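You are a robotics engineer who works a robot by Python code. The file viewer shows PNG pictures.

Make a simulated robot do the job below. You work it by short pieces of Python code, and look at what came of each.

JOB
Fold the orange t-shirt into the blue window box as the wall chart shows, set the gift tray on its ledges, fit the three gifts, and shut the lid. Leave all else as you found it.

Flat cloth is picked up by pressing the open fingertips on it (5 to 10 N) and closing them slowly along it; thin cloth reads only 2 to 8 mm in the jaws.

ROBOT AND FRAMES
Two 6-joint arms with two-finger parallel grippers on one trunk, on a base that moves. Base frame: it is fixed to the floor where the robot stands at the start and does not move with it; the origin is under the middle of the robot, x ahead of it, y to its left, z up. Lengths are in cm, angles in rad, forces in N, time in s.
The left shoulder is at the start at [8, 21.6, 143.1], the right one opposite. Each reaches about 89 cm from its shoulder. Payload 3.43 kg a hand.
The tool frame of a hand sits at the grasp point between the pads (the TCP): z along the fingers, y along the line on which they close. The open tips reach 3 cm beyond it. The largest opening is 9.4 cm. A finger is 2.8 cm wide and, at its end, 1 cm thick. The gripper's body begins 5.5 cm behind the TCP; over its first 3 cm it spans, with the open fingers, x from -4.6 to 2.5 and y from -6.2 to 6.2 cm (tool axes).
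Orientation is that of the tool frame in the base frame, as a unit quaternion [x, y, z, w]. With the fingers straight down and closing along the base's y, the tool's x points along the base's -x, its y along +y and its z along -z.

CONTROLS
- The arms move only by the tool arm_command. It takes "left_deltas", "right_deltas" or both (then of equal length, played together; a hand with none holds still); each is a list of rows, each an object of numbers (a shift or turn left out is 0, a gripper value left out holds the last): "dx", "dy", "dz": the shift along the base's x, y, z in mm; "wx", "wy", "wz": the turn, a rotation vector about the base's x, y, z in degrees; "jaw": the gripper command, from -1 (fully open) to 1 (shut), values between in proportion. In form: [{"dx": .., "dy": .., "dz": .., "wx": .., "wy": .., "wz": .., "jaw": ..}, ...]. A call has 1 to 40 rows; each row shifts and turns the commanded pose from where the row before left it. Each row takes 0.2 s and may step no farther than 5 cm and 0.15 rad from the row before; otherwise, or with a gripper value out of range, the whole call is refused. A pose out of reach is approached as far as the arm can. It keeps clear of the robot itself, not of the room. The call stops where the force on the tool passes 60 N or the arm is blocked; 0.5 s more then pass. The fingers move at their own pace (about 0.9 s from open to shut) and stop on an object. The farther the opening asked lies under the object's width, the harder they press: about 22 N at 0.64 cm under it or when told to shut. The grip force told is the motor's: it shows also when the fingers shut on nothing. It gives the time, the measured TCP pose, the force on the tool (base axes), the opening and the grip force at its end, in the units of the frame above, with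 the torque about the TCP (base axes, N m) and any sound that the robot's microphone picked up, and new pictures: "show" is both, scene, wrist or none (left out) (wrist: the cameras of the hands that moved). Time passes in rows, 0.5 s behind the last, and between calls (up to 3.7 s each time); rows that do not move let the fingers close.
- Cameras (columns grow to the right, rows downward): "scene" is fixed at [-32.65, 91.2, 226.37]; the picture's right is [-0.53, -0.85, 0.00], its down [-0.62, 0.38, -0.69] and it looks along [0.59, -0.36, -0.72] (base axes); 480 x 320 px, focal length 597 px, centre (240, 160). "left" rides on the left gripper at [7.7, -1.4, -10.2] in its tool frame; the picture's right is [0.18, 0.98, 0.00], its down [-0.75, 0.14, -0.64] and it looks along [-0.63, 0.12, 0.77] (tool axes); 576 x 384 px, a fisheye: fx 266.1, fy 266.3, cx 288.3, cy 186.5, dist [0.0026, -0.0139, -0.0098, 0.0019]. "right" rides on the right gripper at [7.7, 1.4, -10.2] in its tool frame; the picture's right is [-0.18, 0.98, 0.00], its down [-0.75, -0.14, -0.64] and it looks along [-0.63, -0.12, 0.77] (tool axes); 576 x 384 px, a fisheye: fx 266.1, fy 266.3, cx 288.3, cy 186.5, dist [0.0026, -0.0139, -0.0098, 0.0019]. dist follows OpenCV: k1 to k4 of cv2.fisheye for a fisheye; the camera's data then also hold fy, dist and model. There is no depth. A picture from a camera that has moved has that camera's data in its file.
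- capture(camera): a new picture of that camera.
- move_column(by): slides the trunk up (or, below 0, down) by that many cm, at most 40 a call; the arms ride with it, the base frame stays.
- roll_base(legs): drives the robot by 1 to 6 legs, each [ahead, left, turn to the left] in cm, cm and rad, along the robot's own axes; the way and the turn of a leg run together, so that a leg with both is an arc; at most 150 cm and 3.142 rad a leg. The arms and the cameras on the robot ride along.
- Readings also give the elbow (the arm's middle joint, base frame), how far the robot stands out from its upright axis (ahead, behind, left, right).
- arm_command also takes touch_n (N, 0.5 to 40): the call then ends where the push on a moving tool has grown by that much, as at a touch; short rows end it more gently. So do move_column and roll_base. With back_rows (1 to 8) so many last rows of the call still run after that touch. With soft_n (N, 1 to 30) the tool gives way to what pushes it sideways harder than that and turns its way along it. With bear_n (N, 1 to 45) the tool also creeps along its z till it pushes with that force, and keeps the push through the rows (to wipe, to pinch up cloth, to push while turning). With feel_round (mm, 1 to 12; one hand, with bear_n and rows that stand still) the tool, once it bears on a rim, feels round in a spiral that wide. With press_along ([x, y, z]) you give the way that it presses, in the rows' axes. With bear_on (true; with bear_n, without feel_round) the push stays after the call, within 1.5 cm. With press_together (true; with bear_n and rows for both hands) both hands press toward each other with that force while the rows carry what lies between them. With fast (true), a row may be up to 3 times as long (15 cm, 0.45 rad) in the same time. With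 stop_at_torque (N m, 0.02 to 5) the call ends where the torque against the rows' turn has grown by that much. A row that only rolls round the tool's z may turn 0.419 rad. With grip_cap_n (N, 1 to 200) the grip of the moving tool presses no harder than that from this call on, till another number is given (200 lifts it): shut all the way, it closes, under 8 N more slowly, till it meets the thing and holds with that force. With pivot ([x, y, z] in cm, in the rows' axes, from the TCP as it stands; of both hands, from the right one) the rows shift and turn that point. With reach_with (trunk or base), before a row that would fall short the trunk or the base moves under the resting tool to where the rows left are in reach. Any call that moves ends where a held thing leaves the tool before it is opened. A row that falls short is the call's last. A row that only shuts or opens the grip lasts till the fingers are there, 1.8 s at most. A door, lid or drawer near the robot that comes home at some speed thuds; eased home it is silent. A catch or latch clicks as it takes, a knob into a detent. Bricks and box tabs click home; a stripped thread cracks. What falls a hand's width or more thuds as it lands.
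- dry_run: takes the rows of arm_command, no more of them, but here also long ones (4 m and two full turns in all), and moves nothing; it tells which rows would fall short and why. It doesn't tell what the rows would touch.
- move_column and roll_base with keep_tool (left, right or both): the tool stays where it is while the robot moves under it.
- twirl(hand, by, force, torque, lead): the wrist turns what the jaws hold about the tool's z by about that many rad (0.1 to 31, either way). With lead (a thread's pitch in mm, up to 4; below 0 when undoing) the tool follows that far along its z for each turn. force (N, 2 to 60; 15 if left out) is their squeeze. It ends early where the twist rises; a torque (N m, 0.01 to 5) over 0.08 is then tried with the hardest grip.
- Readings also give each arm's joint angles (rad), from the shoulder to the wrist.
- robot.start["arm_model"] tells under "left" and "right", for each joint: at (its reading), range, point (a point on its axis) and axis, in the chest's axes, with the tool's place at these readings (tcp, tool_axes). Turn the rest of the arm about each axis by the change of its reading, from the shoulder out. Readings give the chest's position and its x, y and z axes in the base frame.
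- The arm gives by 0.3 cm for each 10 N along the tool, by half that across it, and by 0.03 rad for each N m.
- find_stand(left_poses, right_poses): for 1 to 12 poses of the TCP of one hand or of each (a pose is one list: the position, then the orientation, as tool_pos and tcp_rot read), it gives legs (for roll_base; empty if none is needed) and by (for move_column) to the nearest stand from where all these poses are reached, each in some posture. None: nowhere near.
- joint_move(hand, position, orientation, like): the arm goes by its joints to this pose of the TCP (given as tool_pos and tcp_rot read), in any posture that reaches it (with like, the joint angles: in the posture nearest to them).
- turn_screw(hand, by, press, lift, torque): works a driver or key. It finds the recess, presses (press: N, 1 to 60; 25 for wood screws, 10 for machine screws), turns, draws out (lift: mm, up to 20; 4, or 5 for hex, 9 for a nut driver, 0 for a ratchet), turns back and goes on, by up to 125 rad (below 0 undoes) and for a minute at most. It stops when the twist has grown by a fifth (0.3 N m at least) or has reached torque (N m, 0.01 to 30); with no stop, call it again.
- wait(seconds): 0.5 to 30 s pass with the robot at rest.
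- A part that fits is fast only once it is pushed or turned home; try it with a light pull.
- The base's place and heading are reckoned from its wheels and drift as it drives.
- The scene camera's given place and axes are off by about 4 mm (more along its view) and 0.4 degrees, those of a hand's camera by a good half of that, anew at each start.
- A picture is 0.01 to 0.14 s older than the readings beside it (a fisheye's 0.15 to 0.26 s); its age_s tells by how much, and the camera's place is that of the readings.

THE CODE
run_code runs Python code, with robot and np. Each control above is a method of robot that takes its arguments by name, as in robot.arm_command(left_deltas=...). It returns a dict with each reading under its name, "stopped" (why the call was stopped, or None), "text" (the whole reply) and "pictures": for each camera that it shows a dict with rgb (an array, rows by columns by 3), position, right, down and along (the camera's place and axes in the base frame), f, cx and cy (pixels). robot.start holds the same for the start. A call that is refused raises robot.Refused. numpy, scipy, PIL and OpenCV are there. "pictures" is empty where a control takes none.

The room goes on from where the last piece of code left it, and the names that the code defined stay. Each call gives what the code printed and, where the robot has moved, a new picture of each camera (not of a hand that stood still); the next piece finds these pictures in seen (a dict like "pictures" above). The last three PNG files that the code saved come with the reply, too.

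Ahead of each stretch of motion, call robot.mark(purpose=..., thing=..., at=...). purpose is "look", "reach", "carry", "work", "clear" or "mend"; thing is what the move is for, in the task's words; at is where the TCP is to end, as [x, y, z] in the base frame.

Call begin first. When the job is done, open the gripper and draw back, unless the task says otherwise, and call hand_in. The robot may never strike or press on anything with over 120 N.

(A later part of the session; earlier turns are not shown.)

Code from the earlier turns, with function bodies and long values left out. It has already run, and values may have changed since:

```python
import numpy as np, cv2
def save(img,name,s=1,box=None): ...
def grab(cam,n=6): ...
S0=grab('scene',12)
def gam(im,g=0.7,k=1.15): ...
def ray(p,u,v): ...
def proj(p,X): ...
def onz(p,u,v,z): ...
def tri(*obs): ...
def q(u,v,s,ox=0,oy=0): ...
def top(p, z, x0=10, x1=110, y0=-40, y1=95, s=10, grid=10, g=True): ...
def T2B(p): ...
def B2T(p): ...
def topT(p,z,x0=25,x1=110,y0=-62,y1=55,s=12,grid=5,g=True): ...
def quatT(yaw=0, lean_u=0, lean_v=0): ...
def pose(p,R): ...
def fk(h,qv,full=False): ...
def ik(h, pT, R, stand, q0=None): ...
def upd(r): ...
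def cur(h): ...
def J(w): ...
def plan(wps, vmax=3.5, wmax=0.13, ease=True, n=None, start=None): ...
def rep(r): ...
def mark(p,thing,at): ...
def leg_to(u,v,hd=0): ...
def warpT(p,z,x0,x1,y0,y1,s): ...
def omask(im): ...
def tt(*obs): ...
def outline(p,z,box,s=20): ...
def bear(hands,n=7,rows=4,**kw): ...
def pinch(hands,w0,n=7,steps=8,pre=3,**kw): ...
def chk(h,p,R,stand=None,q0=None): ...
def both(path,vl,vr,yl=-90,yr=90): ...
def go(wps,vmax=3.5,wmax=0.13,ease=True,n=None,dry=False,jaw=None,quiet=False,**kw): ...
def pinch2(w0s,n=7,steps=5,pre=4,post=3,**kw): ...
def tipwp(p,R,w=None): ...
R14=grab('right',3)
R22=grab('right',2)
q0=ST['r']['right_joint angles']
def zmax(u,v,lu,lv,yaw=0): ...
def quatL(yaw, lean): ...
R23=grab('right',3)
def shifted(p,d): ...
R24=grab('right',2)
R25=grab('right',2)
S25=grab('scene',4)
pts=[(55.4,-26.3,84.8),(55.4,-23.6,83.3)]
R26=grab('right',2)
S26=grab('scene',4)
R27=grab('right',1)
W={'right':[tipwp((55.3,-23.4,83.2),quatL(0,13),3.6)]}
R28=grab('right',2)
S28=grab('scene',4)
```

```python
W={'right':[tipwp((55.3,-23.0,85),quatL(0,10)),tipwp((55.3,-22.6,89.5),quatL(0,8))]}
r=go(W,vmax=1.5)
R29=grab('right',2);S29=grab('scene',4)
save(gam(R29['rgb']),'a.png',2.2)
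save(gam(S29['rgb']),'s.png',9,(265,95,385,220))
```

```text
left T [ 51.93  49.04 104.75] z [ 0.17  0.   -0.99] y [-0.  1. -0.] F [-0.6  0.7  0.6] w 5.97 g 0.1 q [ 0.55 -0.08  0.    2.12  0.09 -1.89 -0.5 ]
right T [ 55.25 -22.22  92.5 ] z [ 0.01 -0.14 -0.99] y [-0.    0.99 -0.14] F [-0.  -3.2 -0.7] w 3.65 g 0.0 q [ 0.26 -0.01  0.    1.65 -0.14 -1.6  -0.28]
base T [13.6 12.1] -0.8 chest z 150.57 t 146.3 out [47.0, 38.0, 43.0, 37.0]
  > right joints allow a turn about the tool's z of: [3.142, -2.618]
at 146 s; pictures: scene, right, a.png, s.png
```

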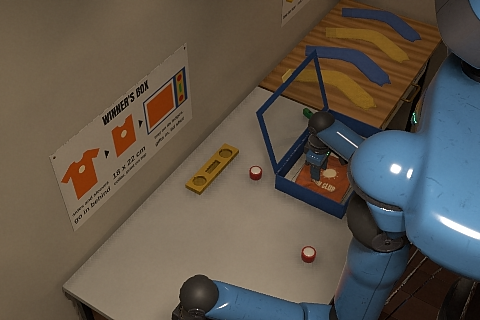

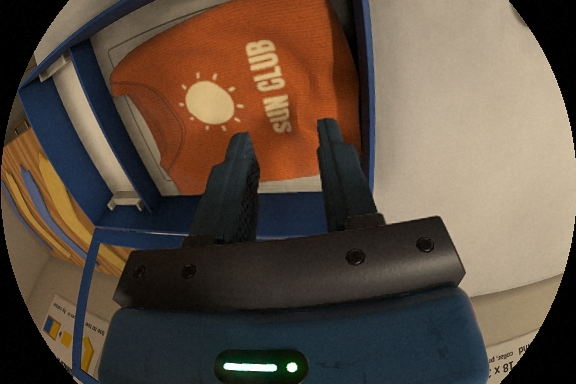

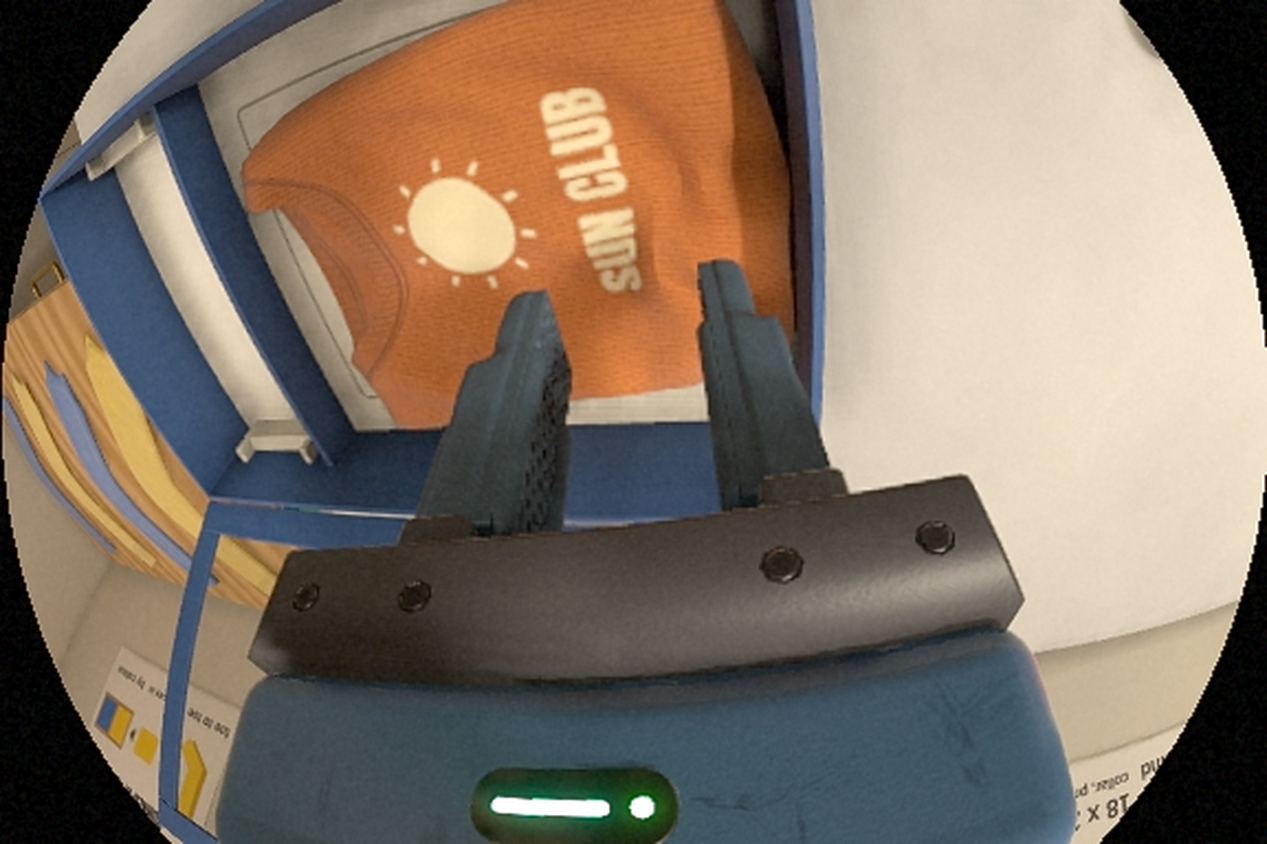

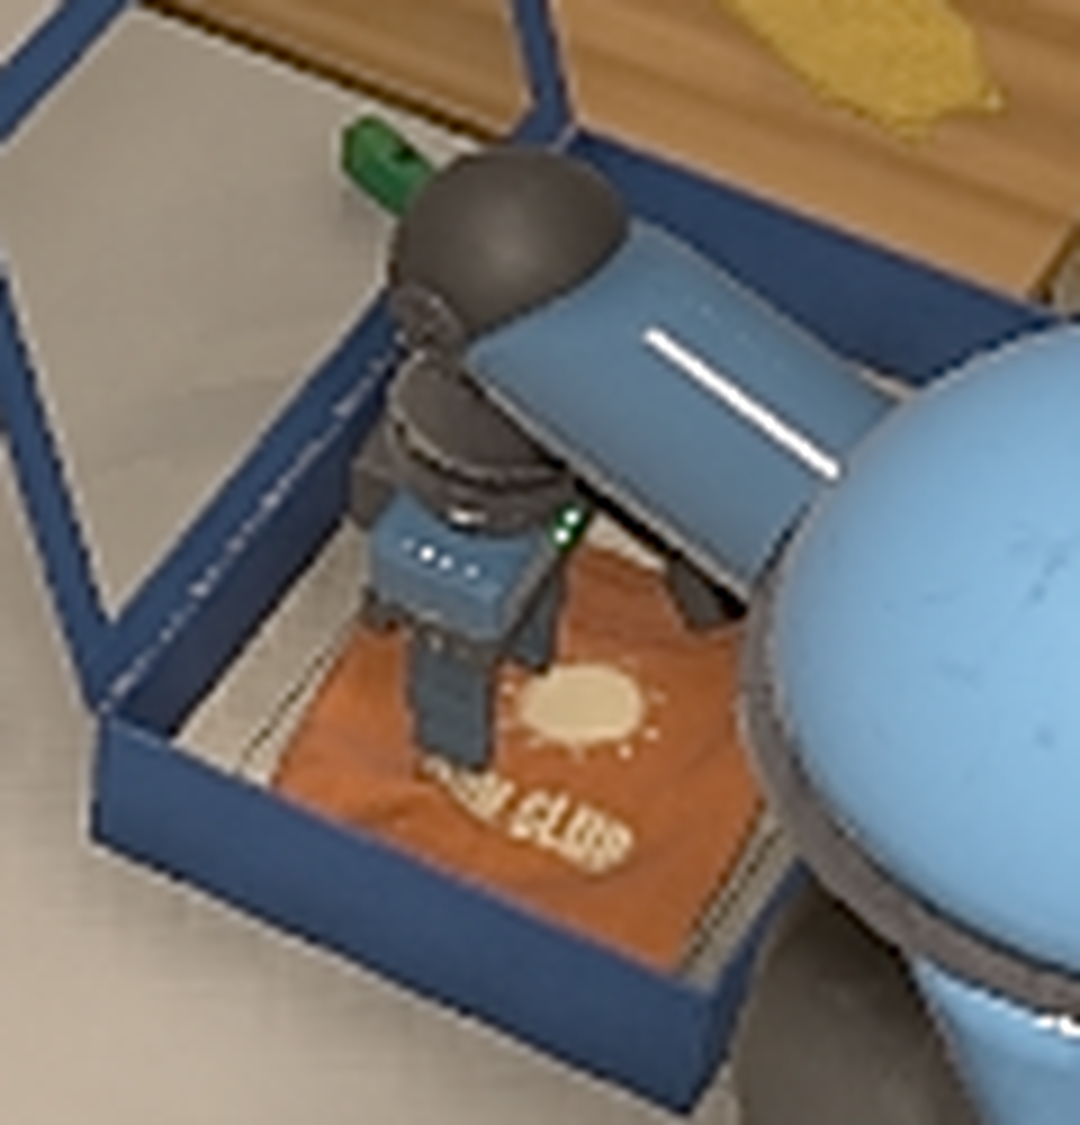

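```python
save(topT(R29,82,x0=42,x1=70,y0=-52,y1=-14,s=30,grid=2),'b.png')
Sx=shifted(S29,[-2.25,-1.3,0])
def blob(p,box,f):
    im=p['rgb'][box[1]:box[3],box[0]:box[2]]; m=f(im).astype(np.uint8)
    n,lab,st,ce=cv2.connectedComponentsWithStats(m); i=1+np.argmax(st[1:,4]); return ce[i][0]+box[0],ce[i][1]+box[1]
sun=lambda im:(im[...,1]>0.72*im[...,0])&(im[...,0]>100)
a=blob(R29,(180,70,245,135),sun); b=blob(R28,(150,100,225,175),sun); c=blob(S29,(321,166,339,180),sun)
print(a,b,c)
X,e=tri((R29,*a),(Sx,*c));print('sun',B2T(X),e)
X,e=tri((R29,*a),(R28,*b));print('sun',B2T(X),e)
X,e=tri((R29,*q(248,212,2.2)),(R28,*q(850-798,245,2.1,60,0)));print('collar near',B2T(X),e)
X,e=tri((R29,*q(352,362,2.2)),(R28,*q(975-798,400,2.1,60,0)));print('collar far',B2T(X),e)
X,e=tri((R29,*q(572,95,2.2)),(Sx,*q(620,852,9,265,95)));print('B',B2T(X),e)
```

```text
(np.float64(209.21442369607212), np.float64(102.61815840309079)) (np.float64(182.78680688336522), np.float64(137.17686424474186)) (np.float64(329.1208791208791), np.float64(172.67032967032966))
sun [ 54.24 -30.18  83.1 ] [0.08, 0.08]
sun [ 53.97 -29.78  83.9 ] [0.07, 0.07]
collar near [ 50.99 -40.95  82.92] [0.11, 0.11]
collar far [ 61.23 -40.97  80.94] [0.13, 0.13]
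B [ 50.12 -24.95  82.6 ] [0.22, 0.22]
at 146 s; pictures: b.png
```

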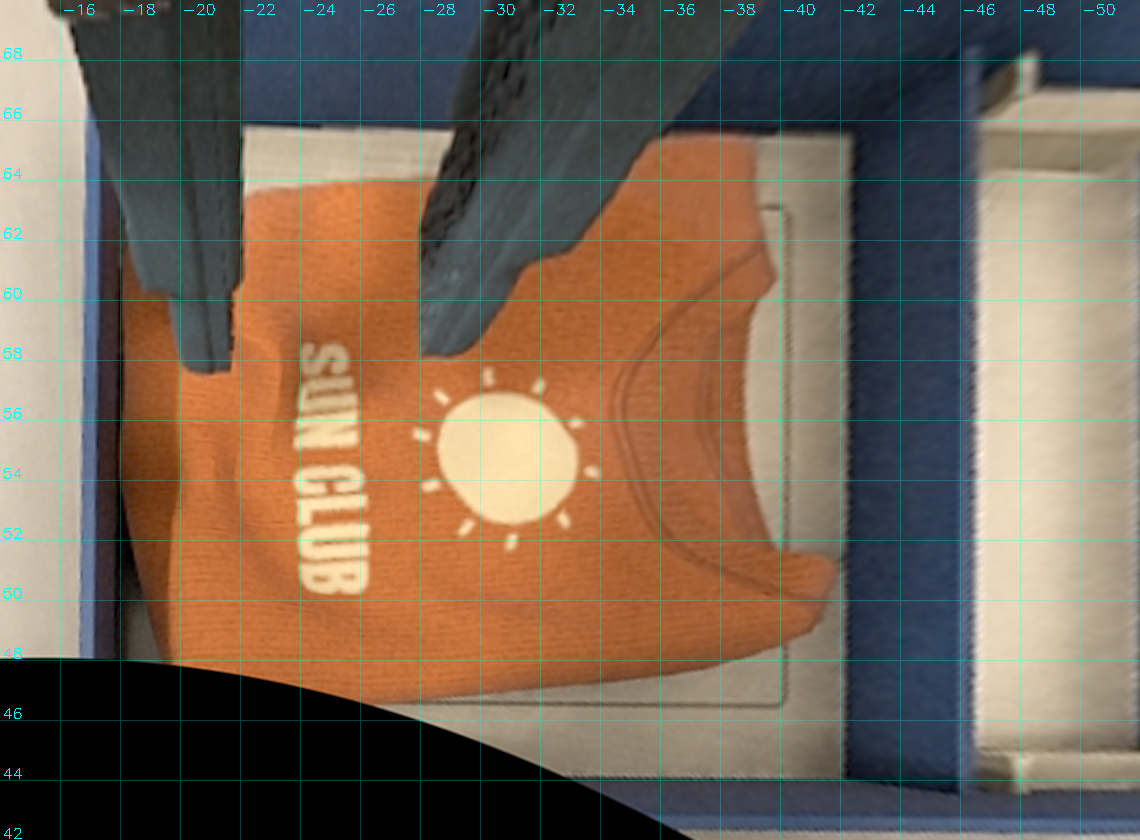

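```python
# refit scene camera in the present odometry frame from points the hand camera measured
P3=[];P2=[]
def add(X,uv): P3.append(T2B(X));P2.append(uv)
add([64.35,-41.85,80.3],q(857,635,6,175,40)); add([46.4,-41.75,80.3],q(1142,759,6,175,40))
Sx0=shifted(S0,[-2.25,-1.3,0])
for nm,a,b,p in (('lid TL',(487,437),(1075,750),R23),('hinge L',(605,803),(1030,335),R23),('hinge R',(922,415),(466,338),R23),('red2 top',(485,782),(975,395),R23),
               ('red2 top',(485,782),(1068,478),R24),('red2 top',(485,782),(156,455),R22),('tray NL top',(148,912),(352,487),R22),('tray FL top',(62,872),(378,522),R22),('tray FR',(301,620),(213,568),R22),('tray NR',(385,660),(186,533),R22),('NRtop box',(1298,568),(353,12),R23)):
    X,e=tri((Sx0,*q(*a,6,175,40)),(p,*q(*b,2.2)));print(nm,B2T(X),e)
for z in (108,109.5,111): print('lid TR',B2T(onz(Sx0,*q(843,55,6,175,40),z)))
for z in (81.5,82,82.5): print('green far end',B2T(onz(Sx0,*q(783,420,6,175,40),z)),'where hidden',B2T(onz(Sx0,*q(838,462,6,175,40),z)))
save(gam(S0['rgb']),'s.png',24,(292,92,342,132))
save(gam(R23['rgb'][140:215,200:260]),'a.png',12)
save(gam(R22['rgb'][180:280,0:100]),'b.png',10)
```

```text
lid TL [ 74.92 -17.37 109.06] [0.27, 0.27]
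hinge L [ 67.2  -17.5   86.68] [0.12, 0.12]
hinge R [ 68.26 -56.48  84.3 ] [0.11, 0.11]
red2 top [ 75.39 -18.73  82.43] [0.19, 0.19]
red2 top [ 75.43 -18.68  82.66] [0.34, 0.34]
red2 top [ 74.81 -18.08  83.08] [0.07, 0.07]
tray NL top [85.07 -0.93 82.53] [0.04, 0.04]
tray FL top [91.87 -2.25 80.31] [0.1, 0.1]
tray FR [ 90.4  -23.48  82.61] [0.22, 0.22]
tray NR [ 85.31 -24.05  81.69] [0.0, 0.0]
NRtop box [ 43.55 -54.16  86.88] [0.22, 0.22]
lid TR [ 75.65 -55.71 108.  ]
lid TR [ 74.78 -53.8  109.5 ]
lid TR [ 73.9  -51.89 111.  ]
green far end [ 76.43 -54.57  81.5 ] where hidden [ 71.83 -53.05  81.5 ]
green far end [ 76.19 -54.05  82.  ] where hidden [ 71.61 -52.54  82.  ]
green far end [ 75.95 -53.53  82.5 ] where hidden [ 71.38 -52.03  82.5 ]
at 146 s; pictures: s.png, a.png, b.png
```

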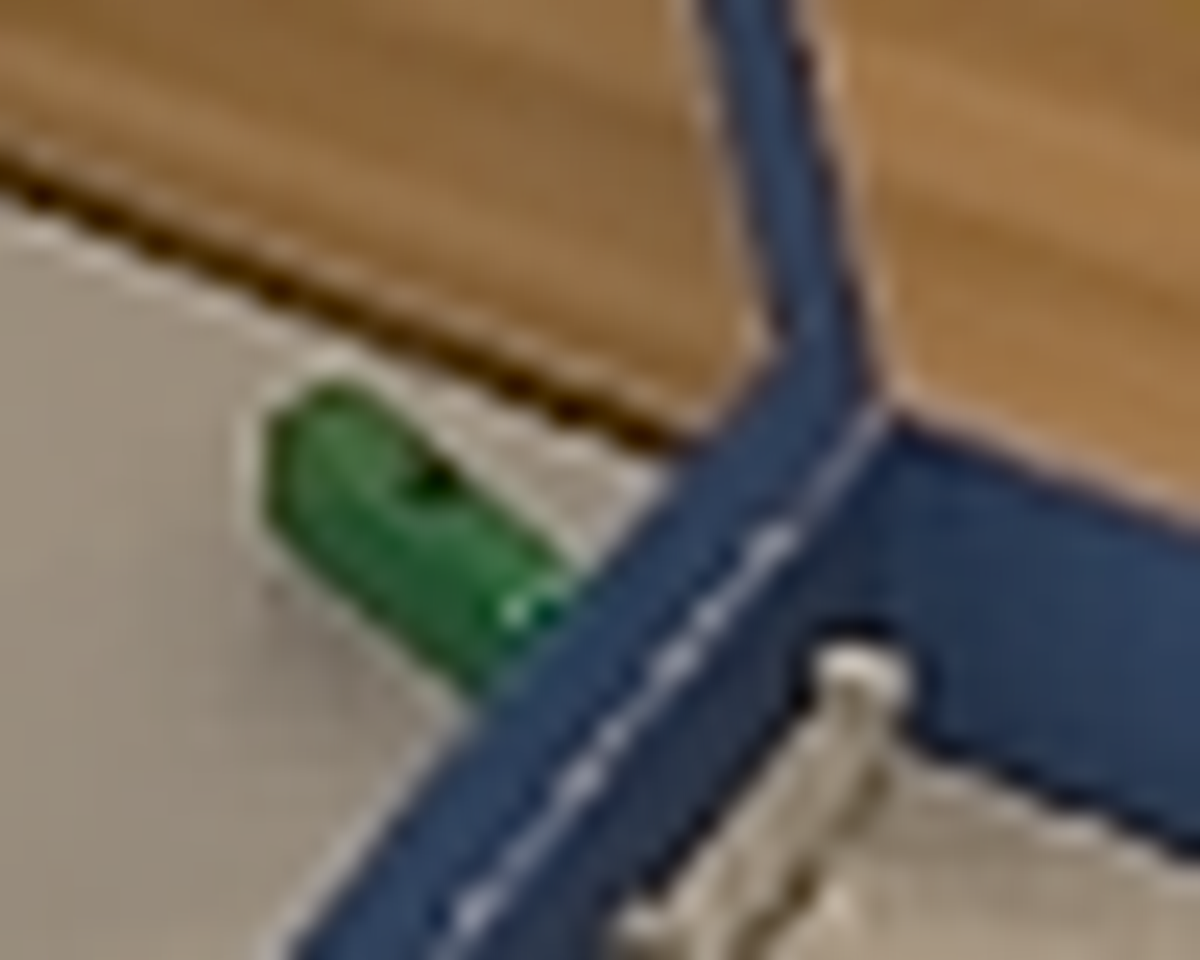

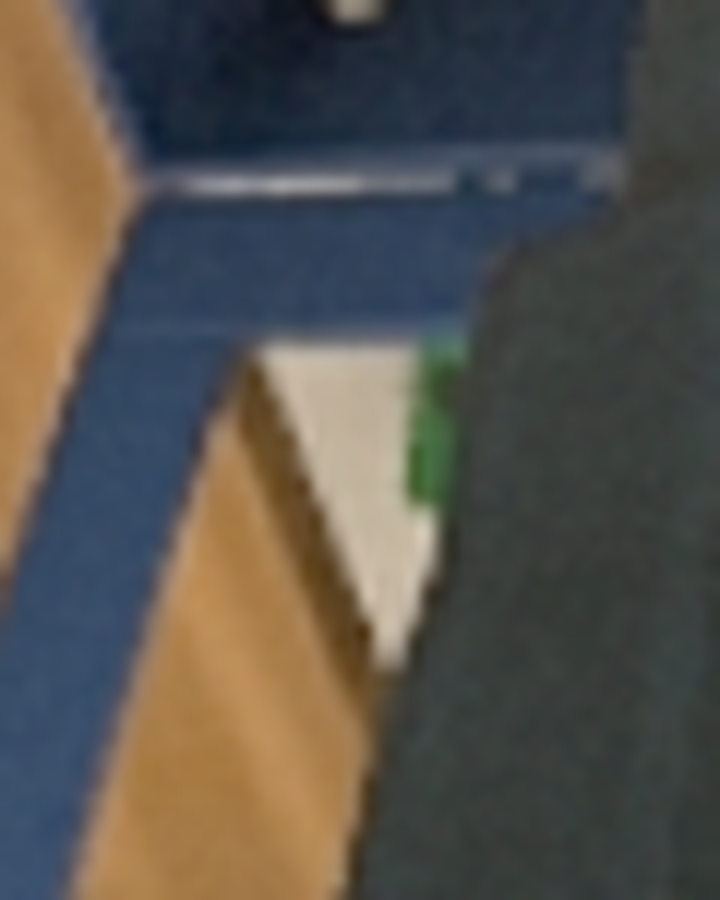

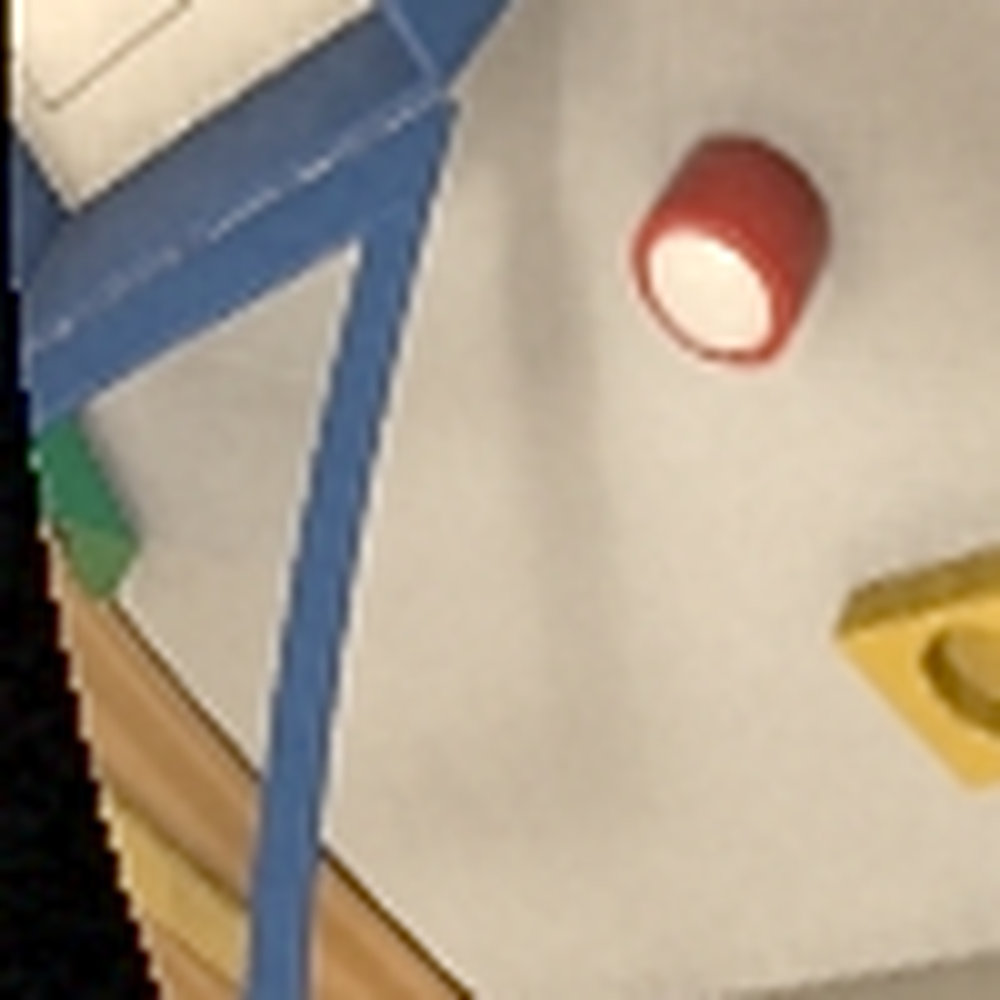

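```python
SA=(10.8,15.3,25,130)
for p,R in (([88.3,-12.5,83.3],quatT(90)),([88.3,-12.5,95],quatT(90)),([55.4,-49.5,86],quatT(0)),([57,-8,93],quatT(80,20)),([53,-25,93],quatT(45,12,-10))):
    chk('right',p,R,SA,q0)
mark('reach','gift tray',[88.3,-12.5,83.3])
r=upd(robot.roll_base(legs=[leg_to(10.8,15.3,25)]));rep(r)
R30=grab('right',3);S30=grab('scene',4)
save(gam(R30['rgb']),'a.png',2.2)
save(gam(S30['rgb']),'s.png',9,(265,95,385,220))
```

```text
right [ 88.3 -12.5  83.3] [ 0.62  0.92  0.    0.53 -0.   -1.46 -1.76] 0.0 elbow [ 58.  -7. 111.] wrist [ 88. -12. 104.]
right [ 88.3 -12.5  95. ] [ 0.62  0.9   0.    0.95 -0.   -1.85 -1.76] 0.0 elbow [ 57.  -7. 110.] wrist [ 88. -12. 115.]
right [ 55.4 -49.5  86. ] [ 1.48  0.63  0.    1.16 -0.   -1.8  -1.04] 0.0 elbow [ 39. -22. 103.] wrist [ 55. -49. 106.]
right [57 -8 93] [ 0.74 -0.16  0.    2.47  0.11 -1.97 -1.64] 0.0 elbow [25. -0. 94.] wrist [ 50.  -8. 112.]
right [ 53 -25  93] [ 1.2  -0.01  0.    2.31  0.02 -2.01 -1.55] 0.8 elbow [30. -3. 94.] wrist [ 49. -21. 112.]
left T [ 29.91  64.89 104.76] z [ 0.15  0.07 -0.99] y [-0.43  0.9  -0.  ] F [ 0.5  2.8 -1.5] w 5.97 g 0.0 q [ 0.55 -0.08  0.    2.12  0.09 -1.89 -0.5 ]
right T [63.1   1.84 92.49] z [ 0.06 -0.13 -0.99] y [-0.42  0.9  -0.14] F [ 1.8 -2.5 -0.3] w 3.65 g 0.0 q [ 0.26 -0.01  0.    1.66 -0.14 -1.6  -0.28]
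base T [10.6 15.1] 23.9 chest z 150.57 t 148.2 out [47.0, 41.0, 43.0, 37.0]
at 148 s; pictures: scene, right, left, a.png, s.png
```

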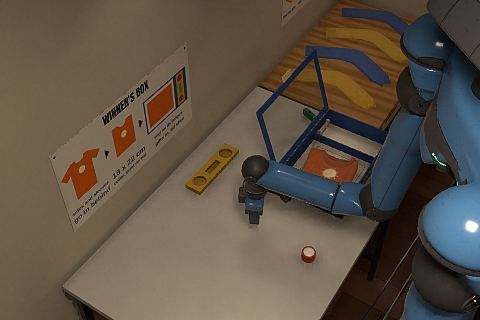

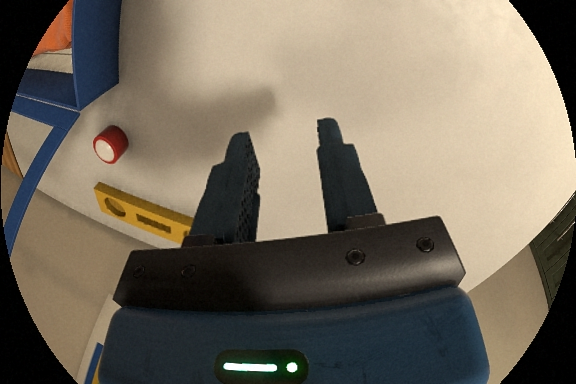

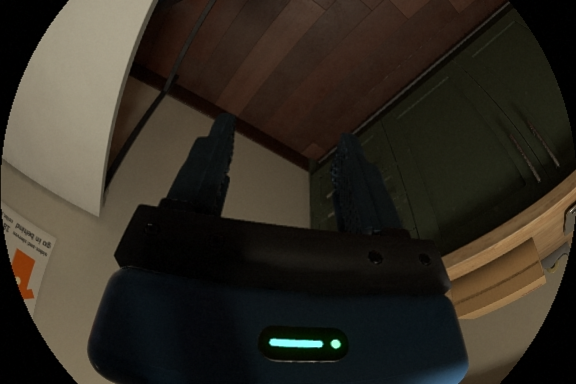

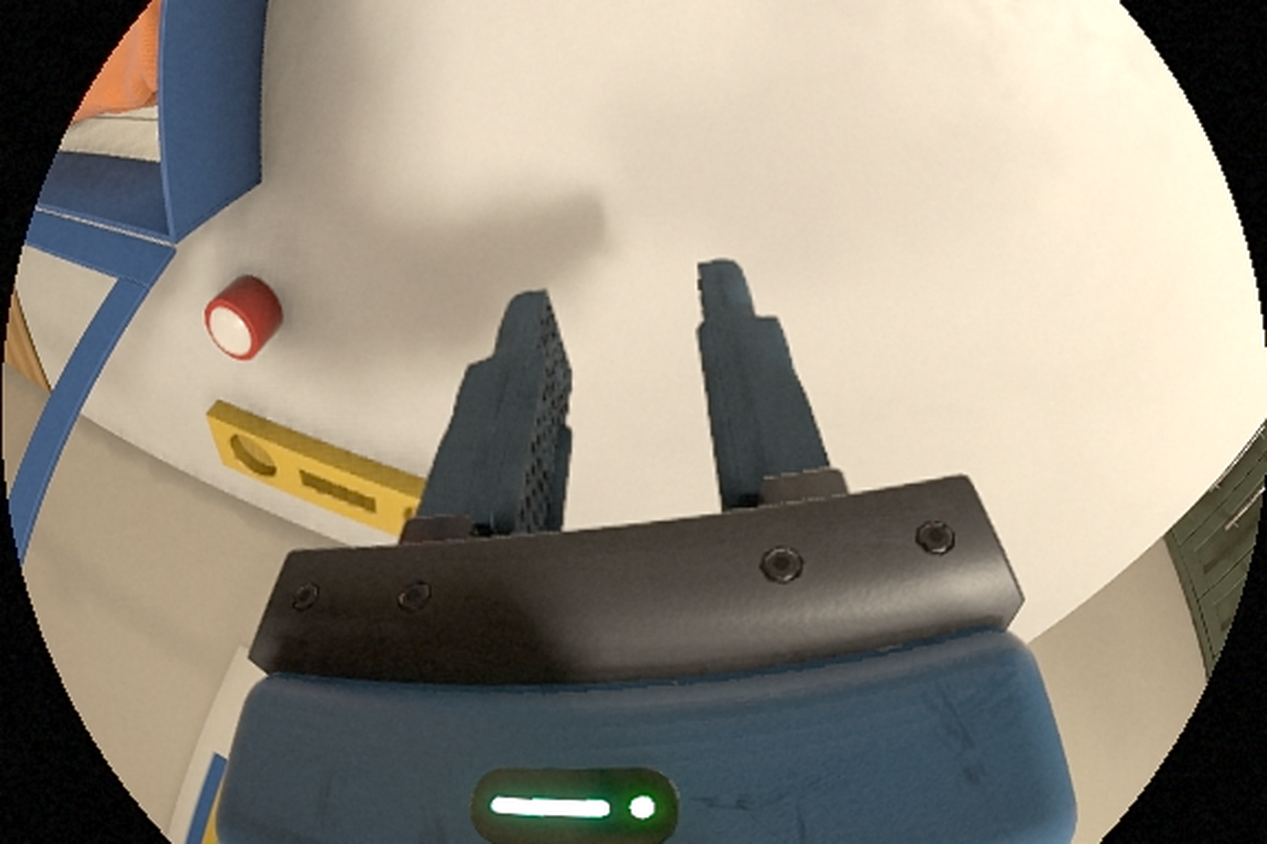

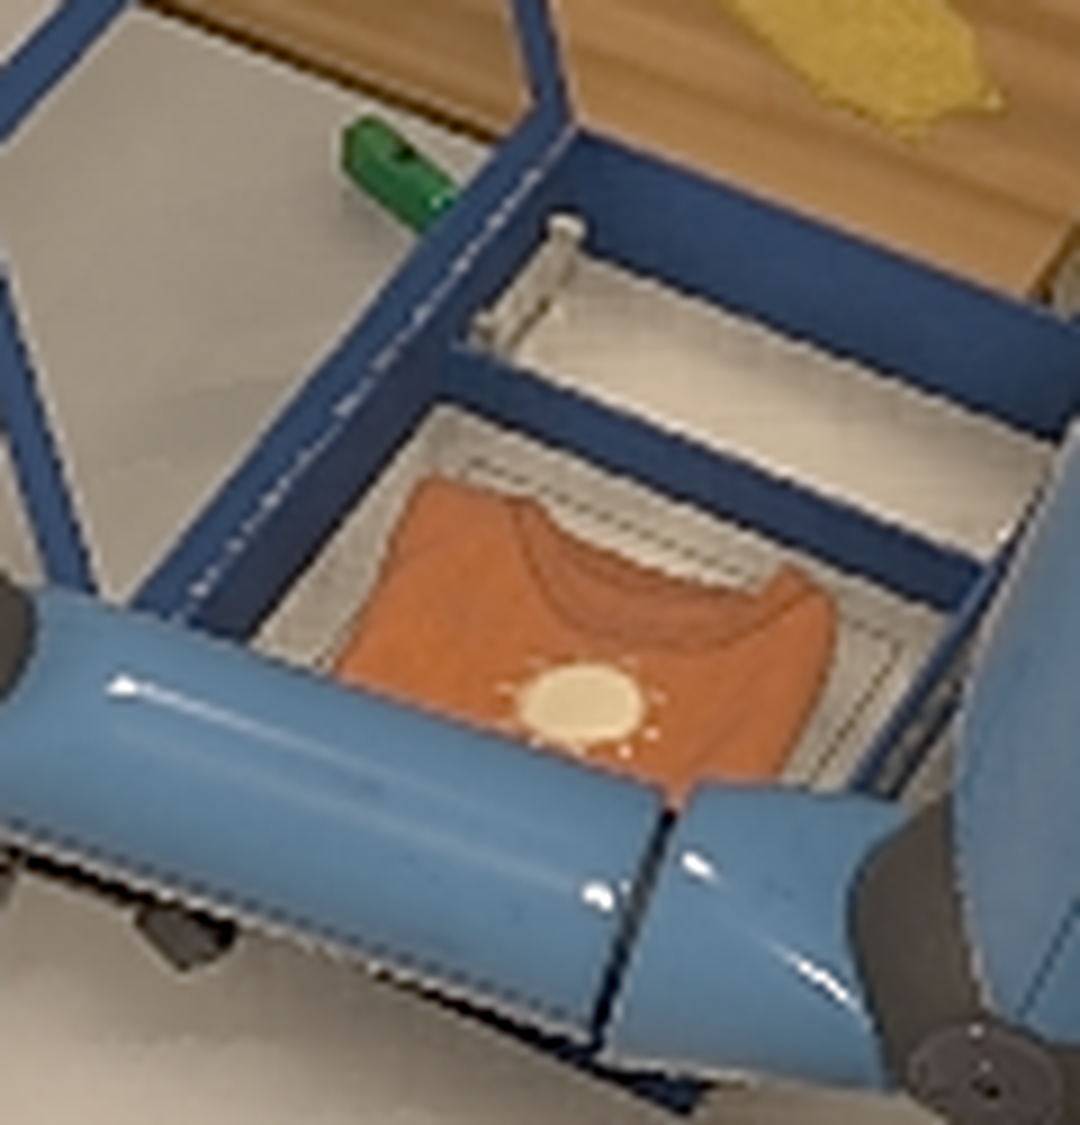

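```python
print('hinge L',B2T(onz(R30,*q(173,243,2.2),86.7)),'box corner',B2T(onz(R30,*q(261,182,2.2),80)),'red2',B2T(onz(R30,*q(229,331,2.2),83.2)))
W={'right':[([76,-3,102],quatT(55,2,-3),7),([87.5,-8,113],quatT(90),8.5)]}
r=go(W,vmax=3.5)
R31=grab('right',3)
r=upd(robot.move_column(by=-20.5));rep(r)
R32=grab('right',4);S32=grab('scene',3)
kw=dict(x0=62,x1=98,y0=-30,y1=4,s=22,grid=2)
save(np.hstack([topT(R31,81.8,**kw),topT(R32,81.8,**kw)]),'b.png')
save(gam(R31['rgb']),'a.png',2.2)
save(gam(R32['rgb']),'c.png',2.2)
```

```text
hinge L [ 67.11 -18.41  86.7 ] box corner [ 67.23 -18.46  80.  ] red2 [ 74.79 -19.41  83.2 ]
left T [ 29.81  64.96 104.75] z [ 0.15  0.07 -0.99] y [-0.43  0.9  -0.  ] F [ 0.4  2.  -1.4] w 5.97 g 0.1 q [ 0.55 -0.08  0.    2.12  0.09 -1.89 -0.5 ]
right T [ 87.38  -7.93 113.09] z [ 0.  0. -1.] y [-1. -0. -0.] F [ 0.3 -2.5 -1.4] w 8.44 g 0.1 q [ 0.53  0.83  0.    1.02  0.   -1.84 -1.68]
base T [10.6 15.1] 23.9 chest z 150.57 t 151.1 out [66.0, 41.0, 43.0, 61.0]
  > right joints allow a turn about the tool's z of: [4.538, -1.222]
left T [29.81 65.   84.31] z [ 0.15  0.07 -0.99] y [-0.43  0.9  -0.  ] F [ 0.1  0.6 -0.6] w 5.97 g 0.1 q [ 0.55 -0.08  0.    2.11  0.09 -1.89 -0.5 ]
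right T [87.42 -7.91 92.65] z [ 0.  0. -1.] y [-1. -0. -0.] F [ 0.9 -2.3  0.4] w 8.44 g 0.0 q [ 0.53  0.83  0.    1.01  0.   -1.84 -1.68]
base T [10.6 15.1] 23.9 chest z 130.13 t 154.2 out [66.0, 41.0, 43.0, 61.0]
at 154 s; pictures: scene, right, left, b.png, a.png, c.png
```

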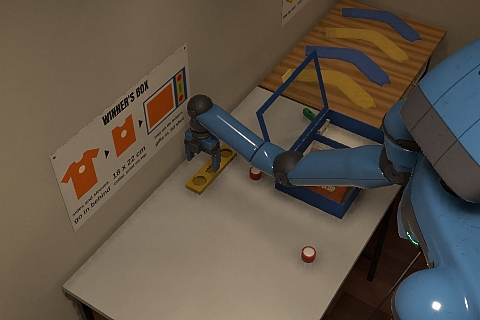

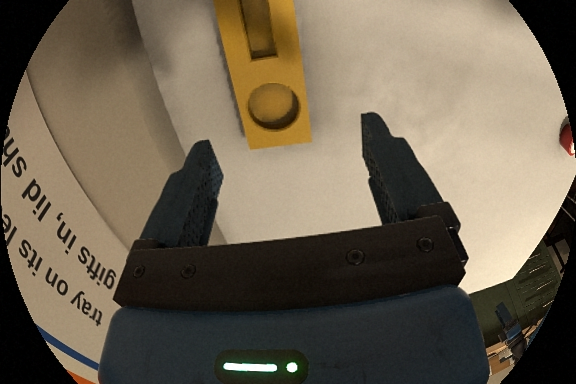

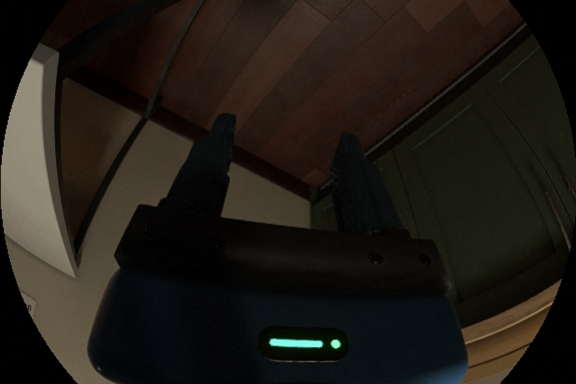

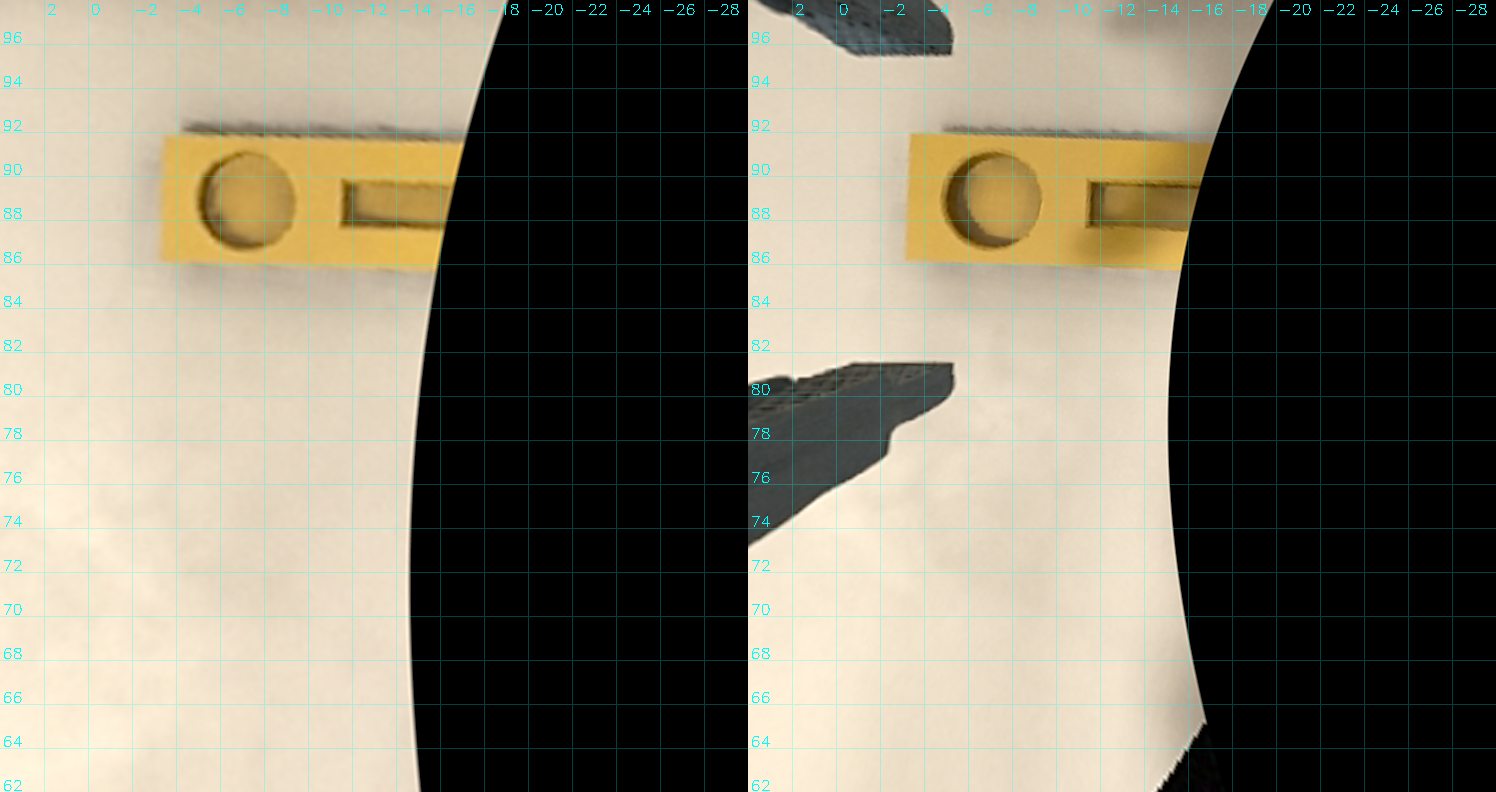

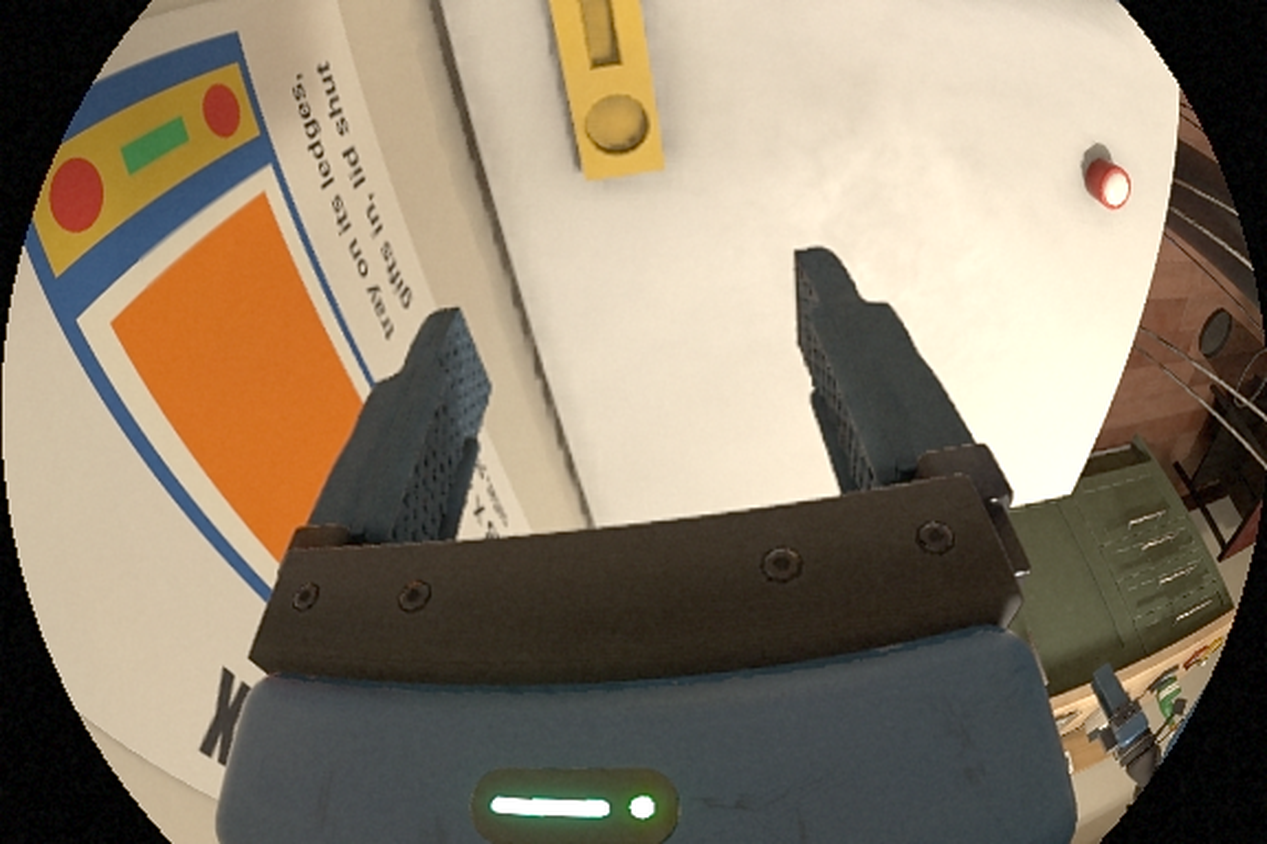

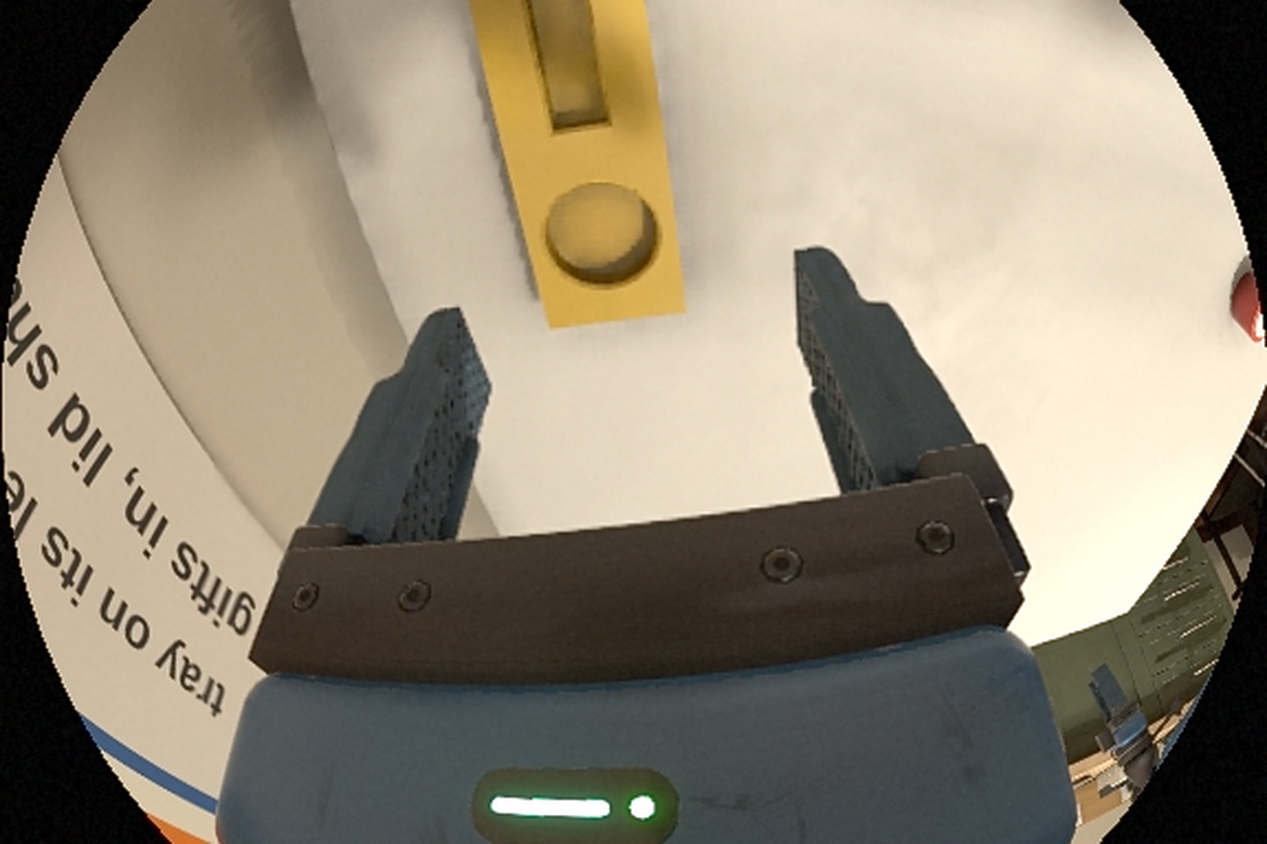

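```python
kw=dict(x0=82,x1=96,y0=-29,y1=1,s=45,grid=1)
save(np.vstack([topT(R22,81.8,**kw),topT(Sx0,81.8,**kw)]),'a.png')
kw=dict(x0=41,x1=71,y0=-58,y1=-42,s=30,grid=1)
save(np.hstack([topT(R14,81.8,**kw),topT(R25,81.8,**kw),topT(R29,81.8,**kw)]),'b.png')
save(np.vstack([np.hstack([gam(R14['rgb'][0:60,60:150]),gam(R14['rgb'][140:200,135:225])]),np.hstack([gam(R25['rgb'][0:60,80:170]),gam(R25['rgb'][150:210,145:235])]),np.hstack([gam(R29['rgb'][35:95,15:105]),gam(R29['rgb'][170:230,85:175])])]),'c.png',7)
```

```text
at 154 s; pictures: a.png, b.png, c.png
```

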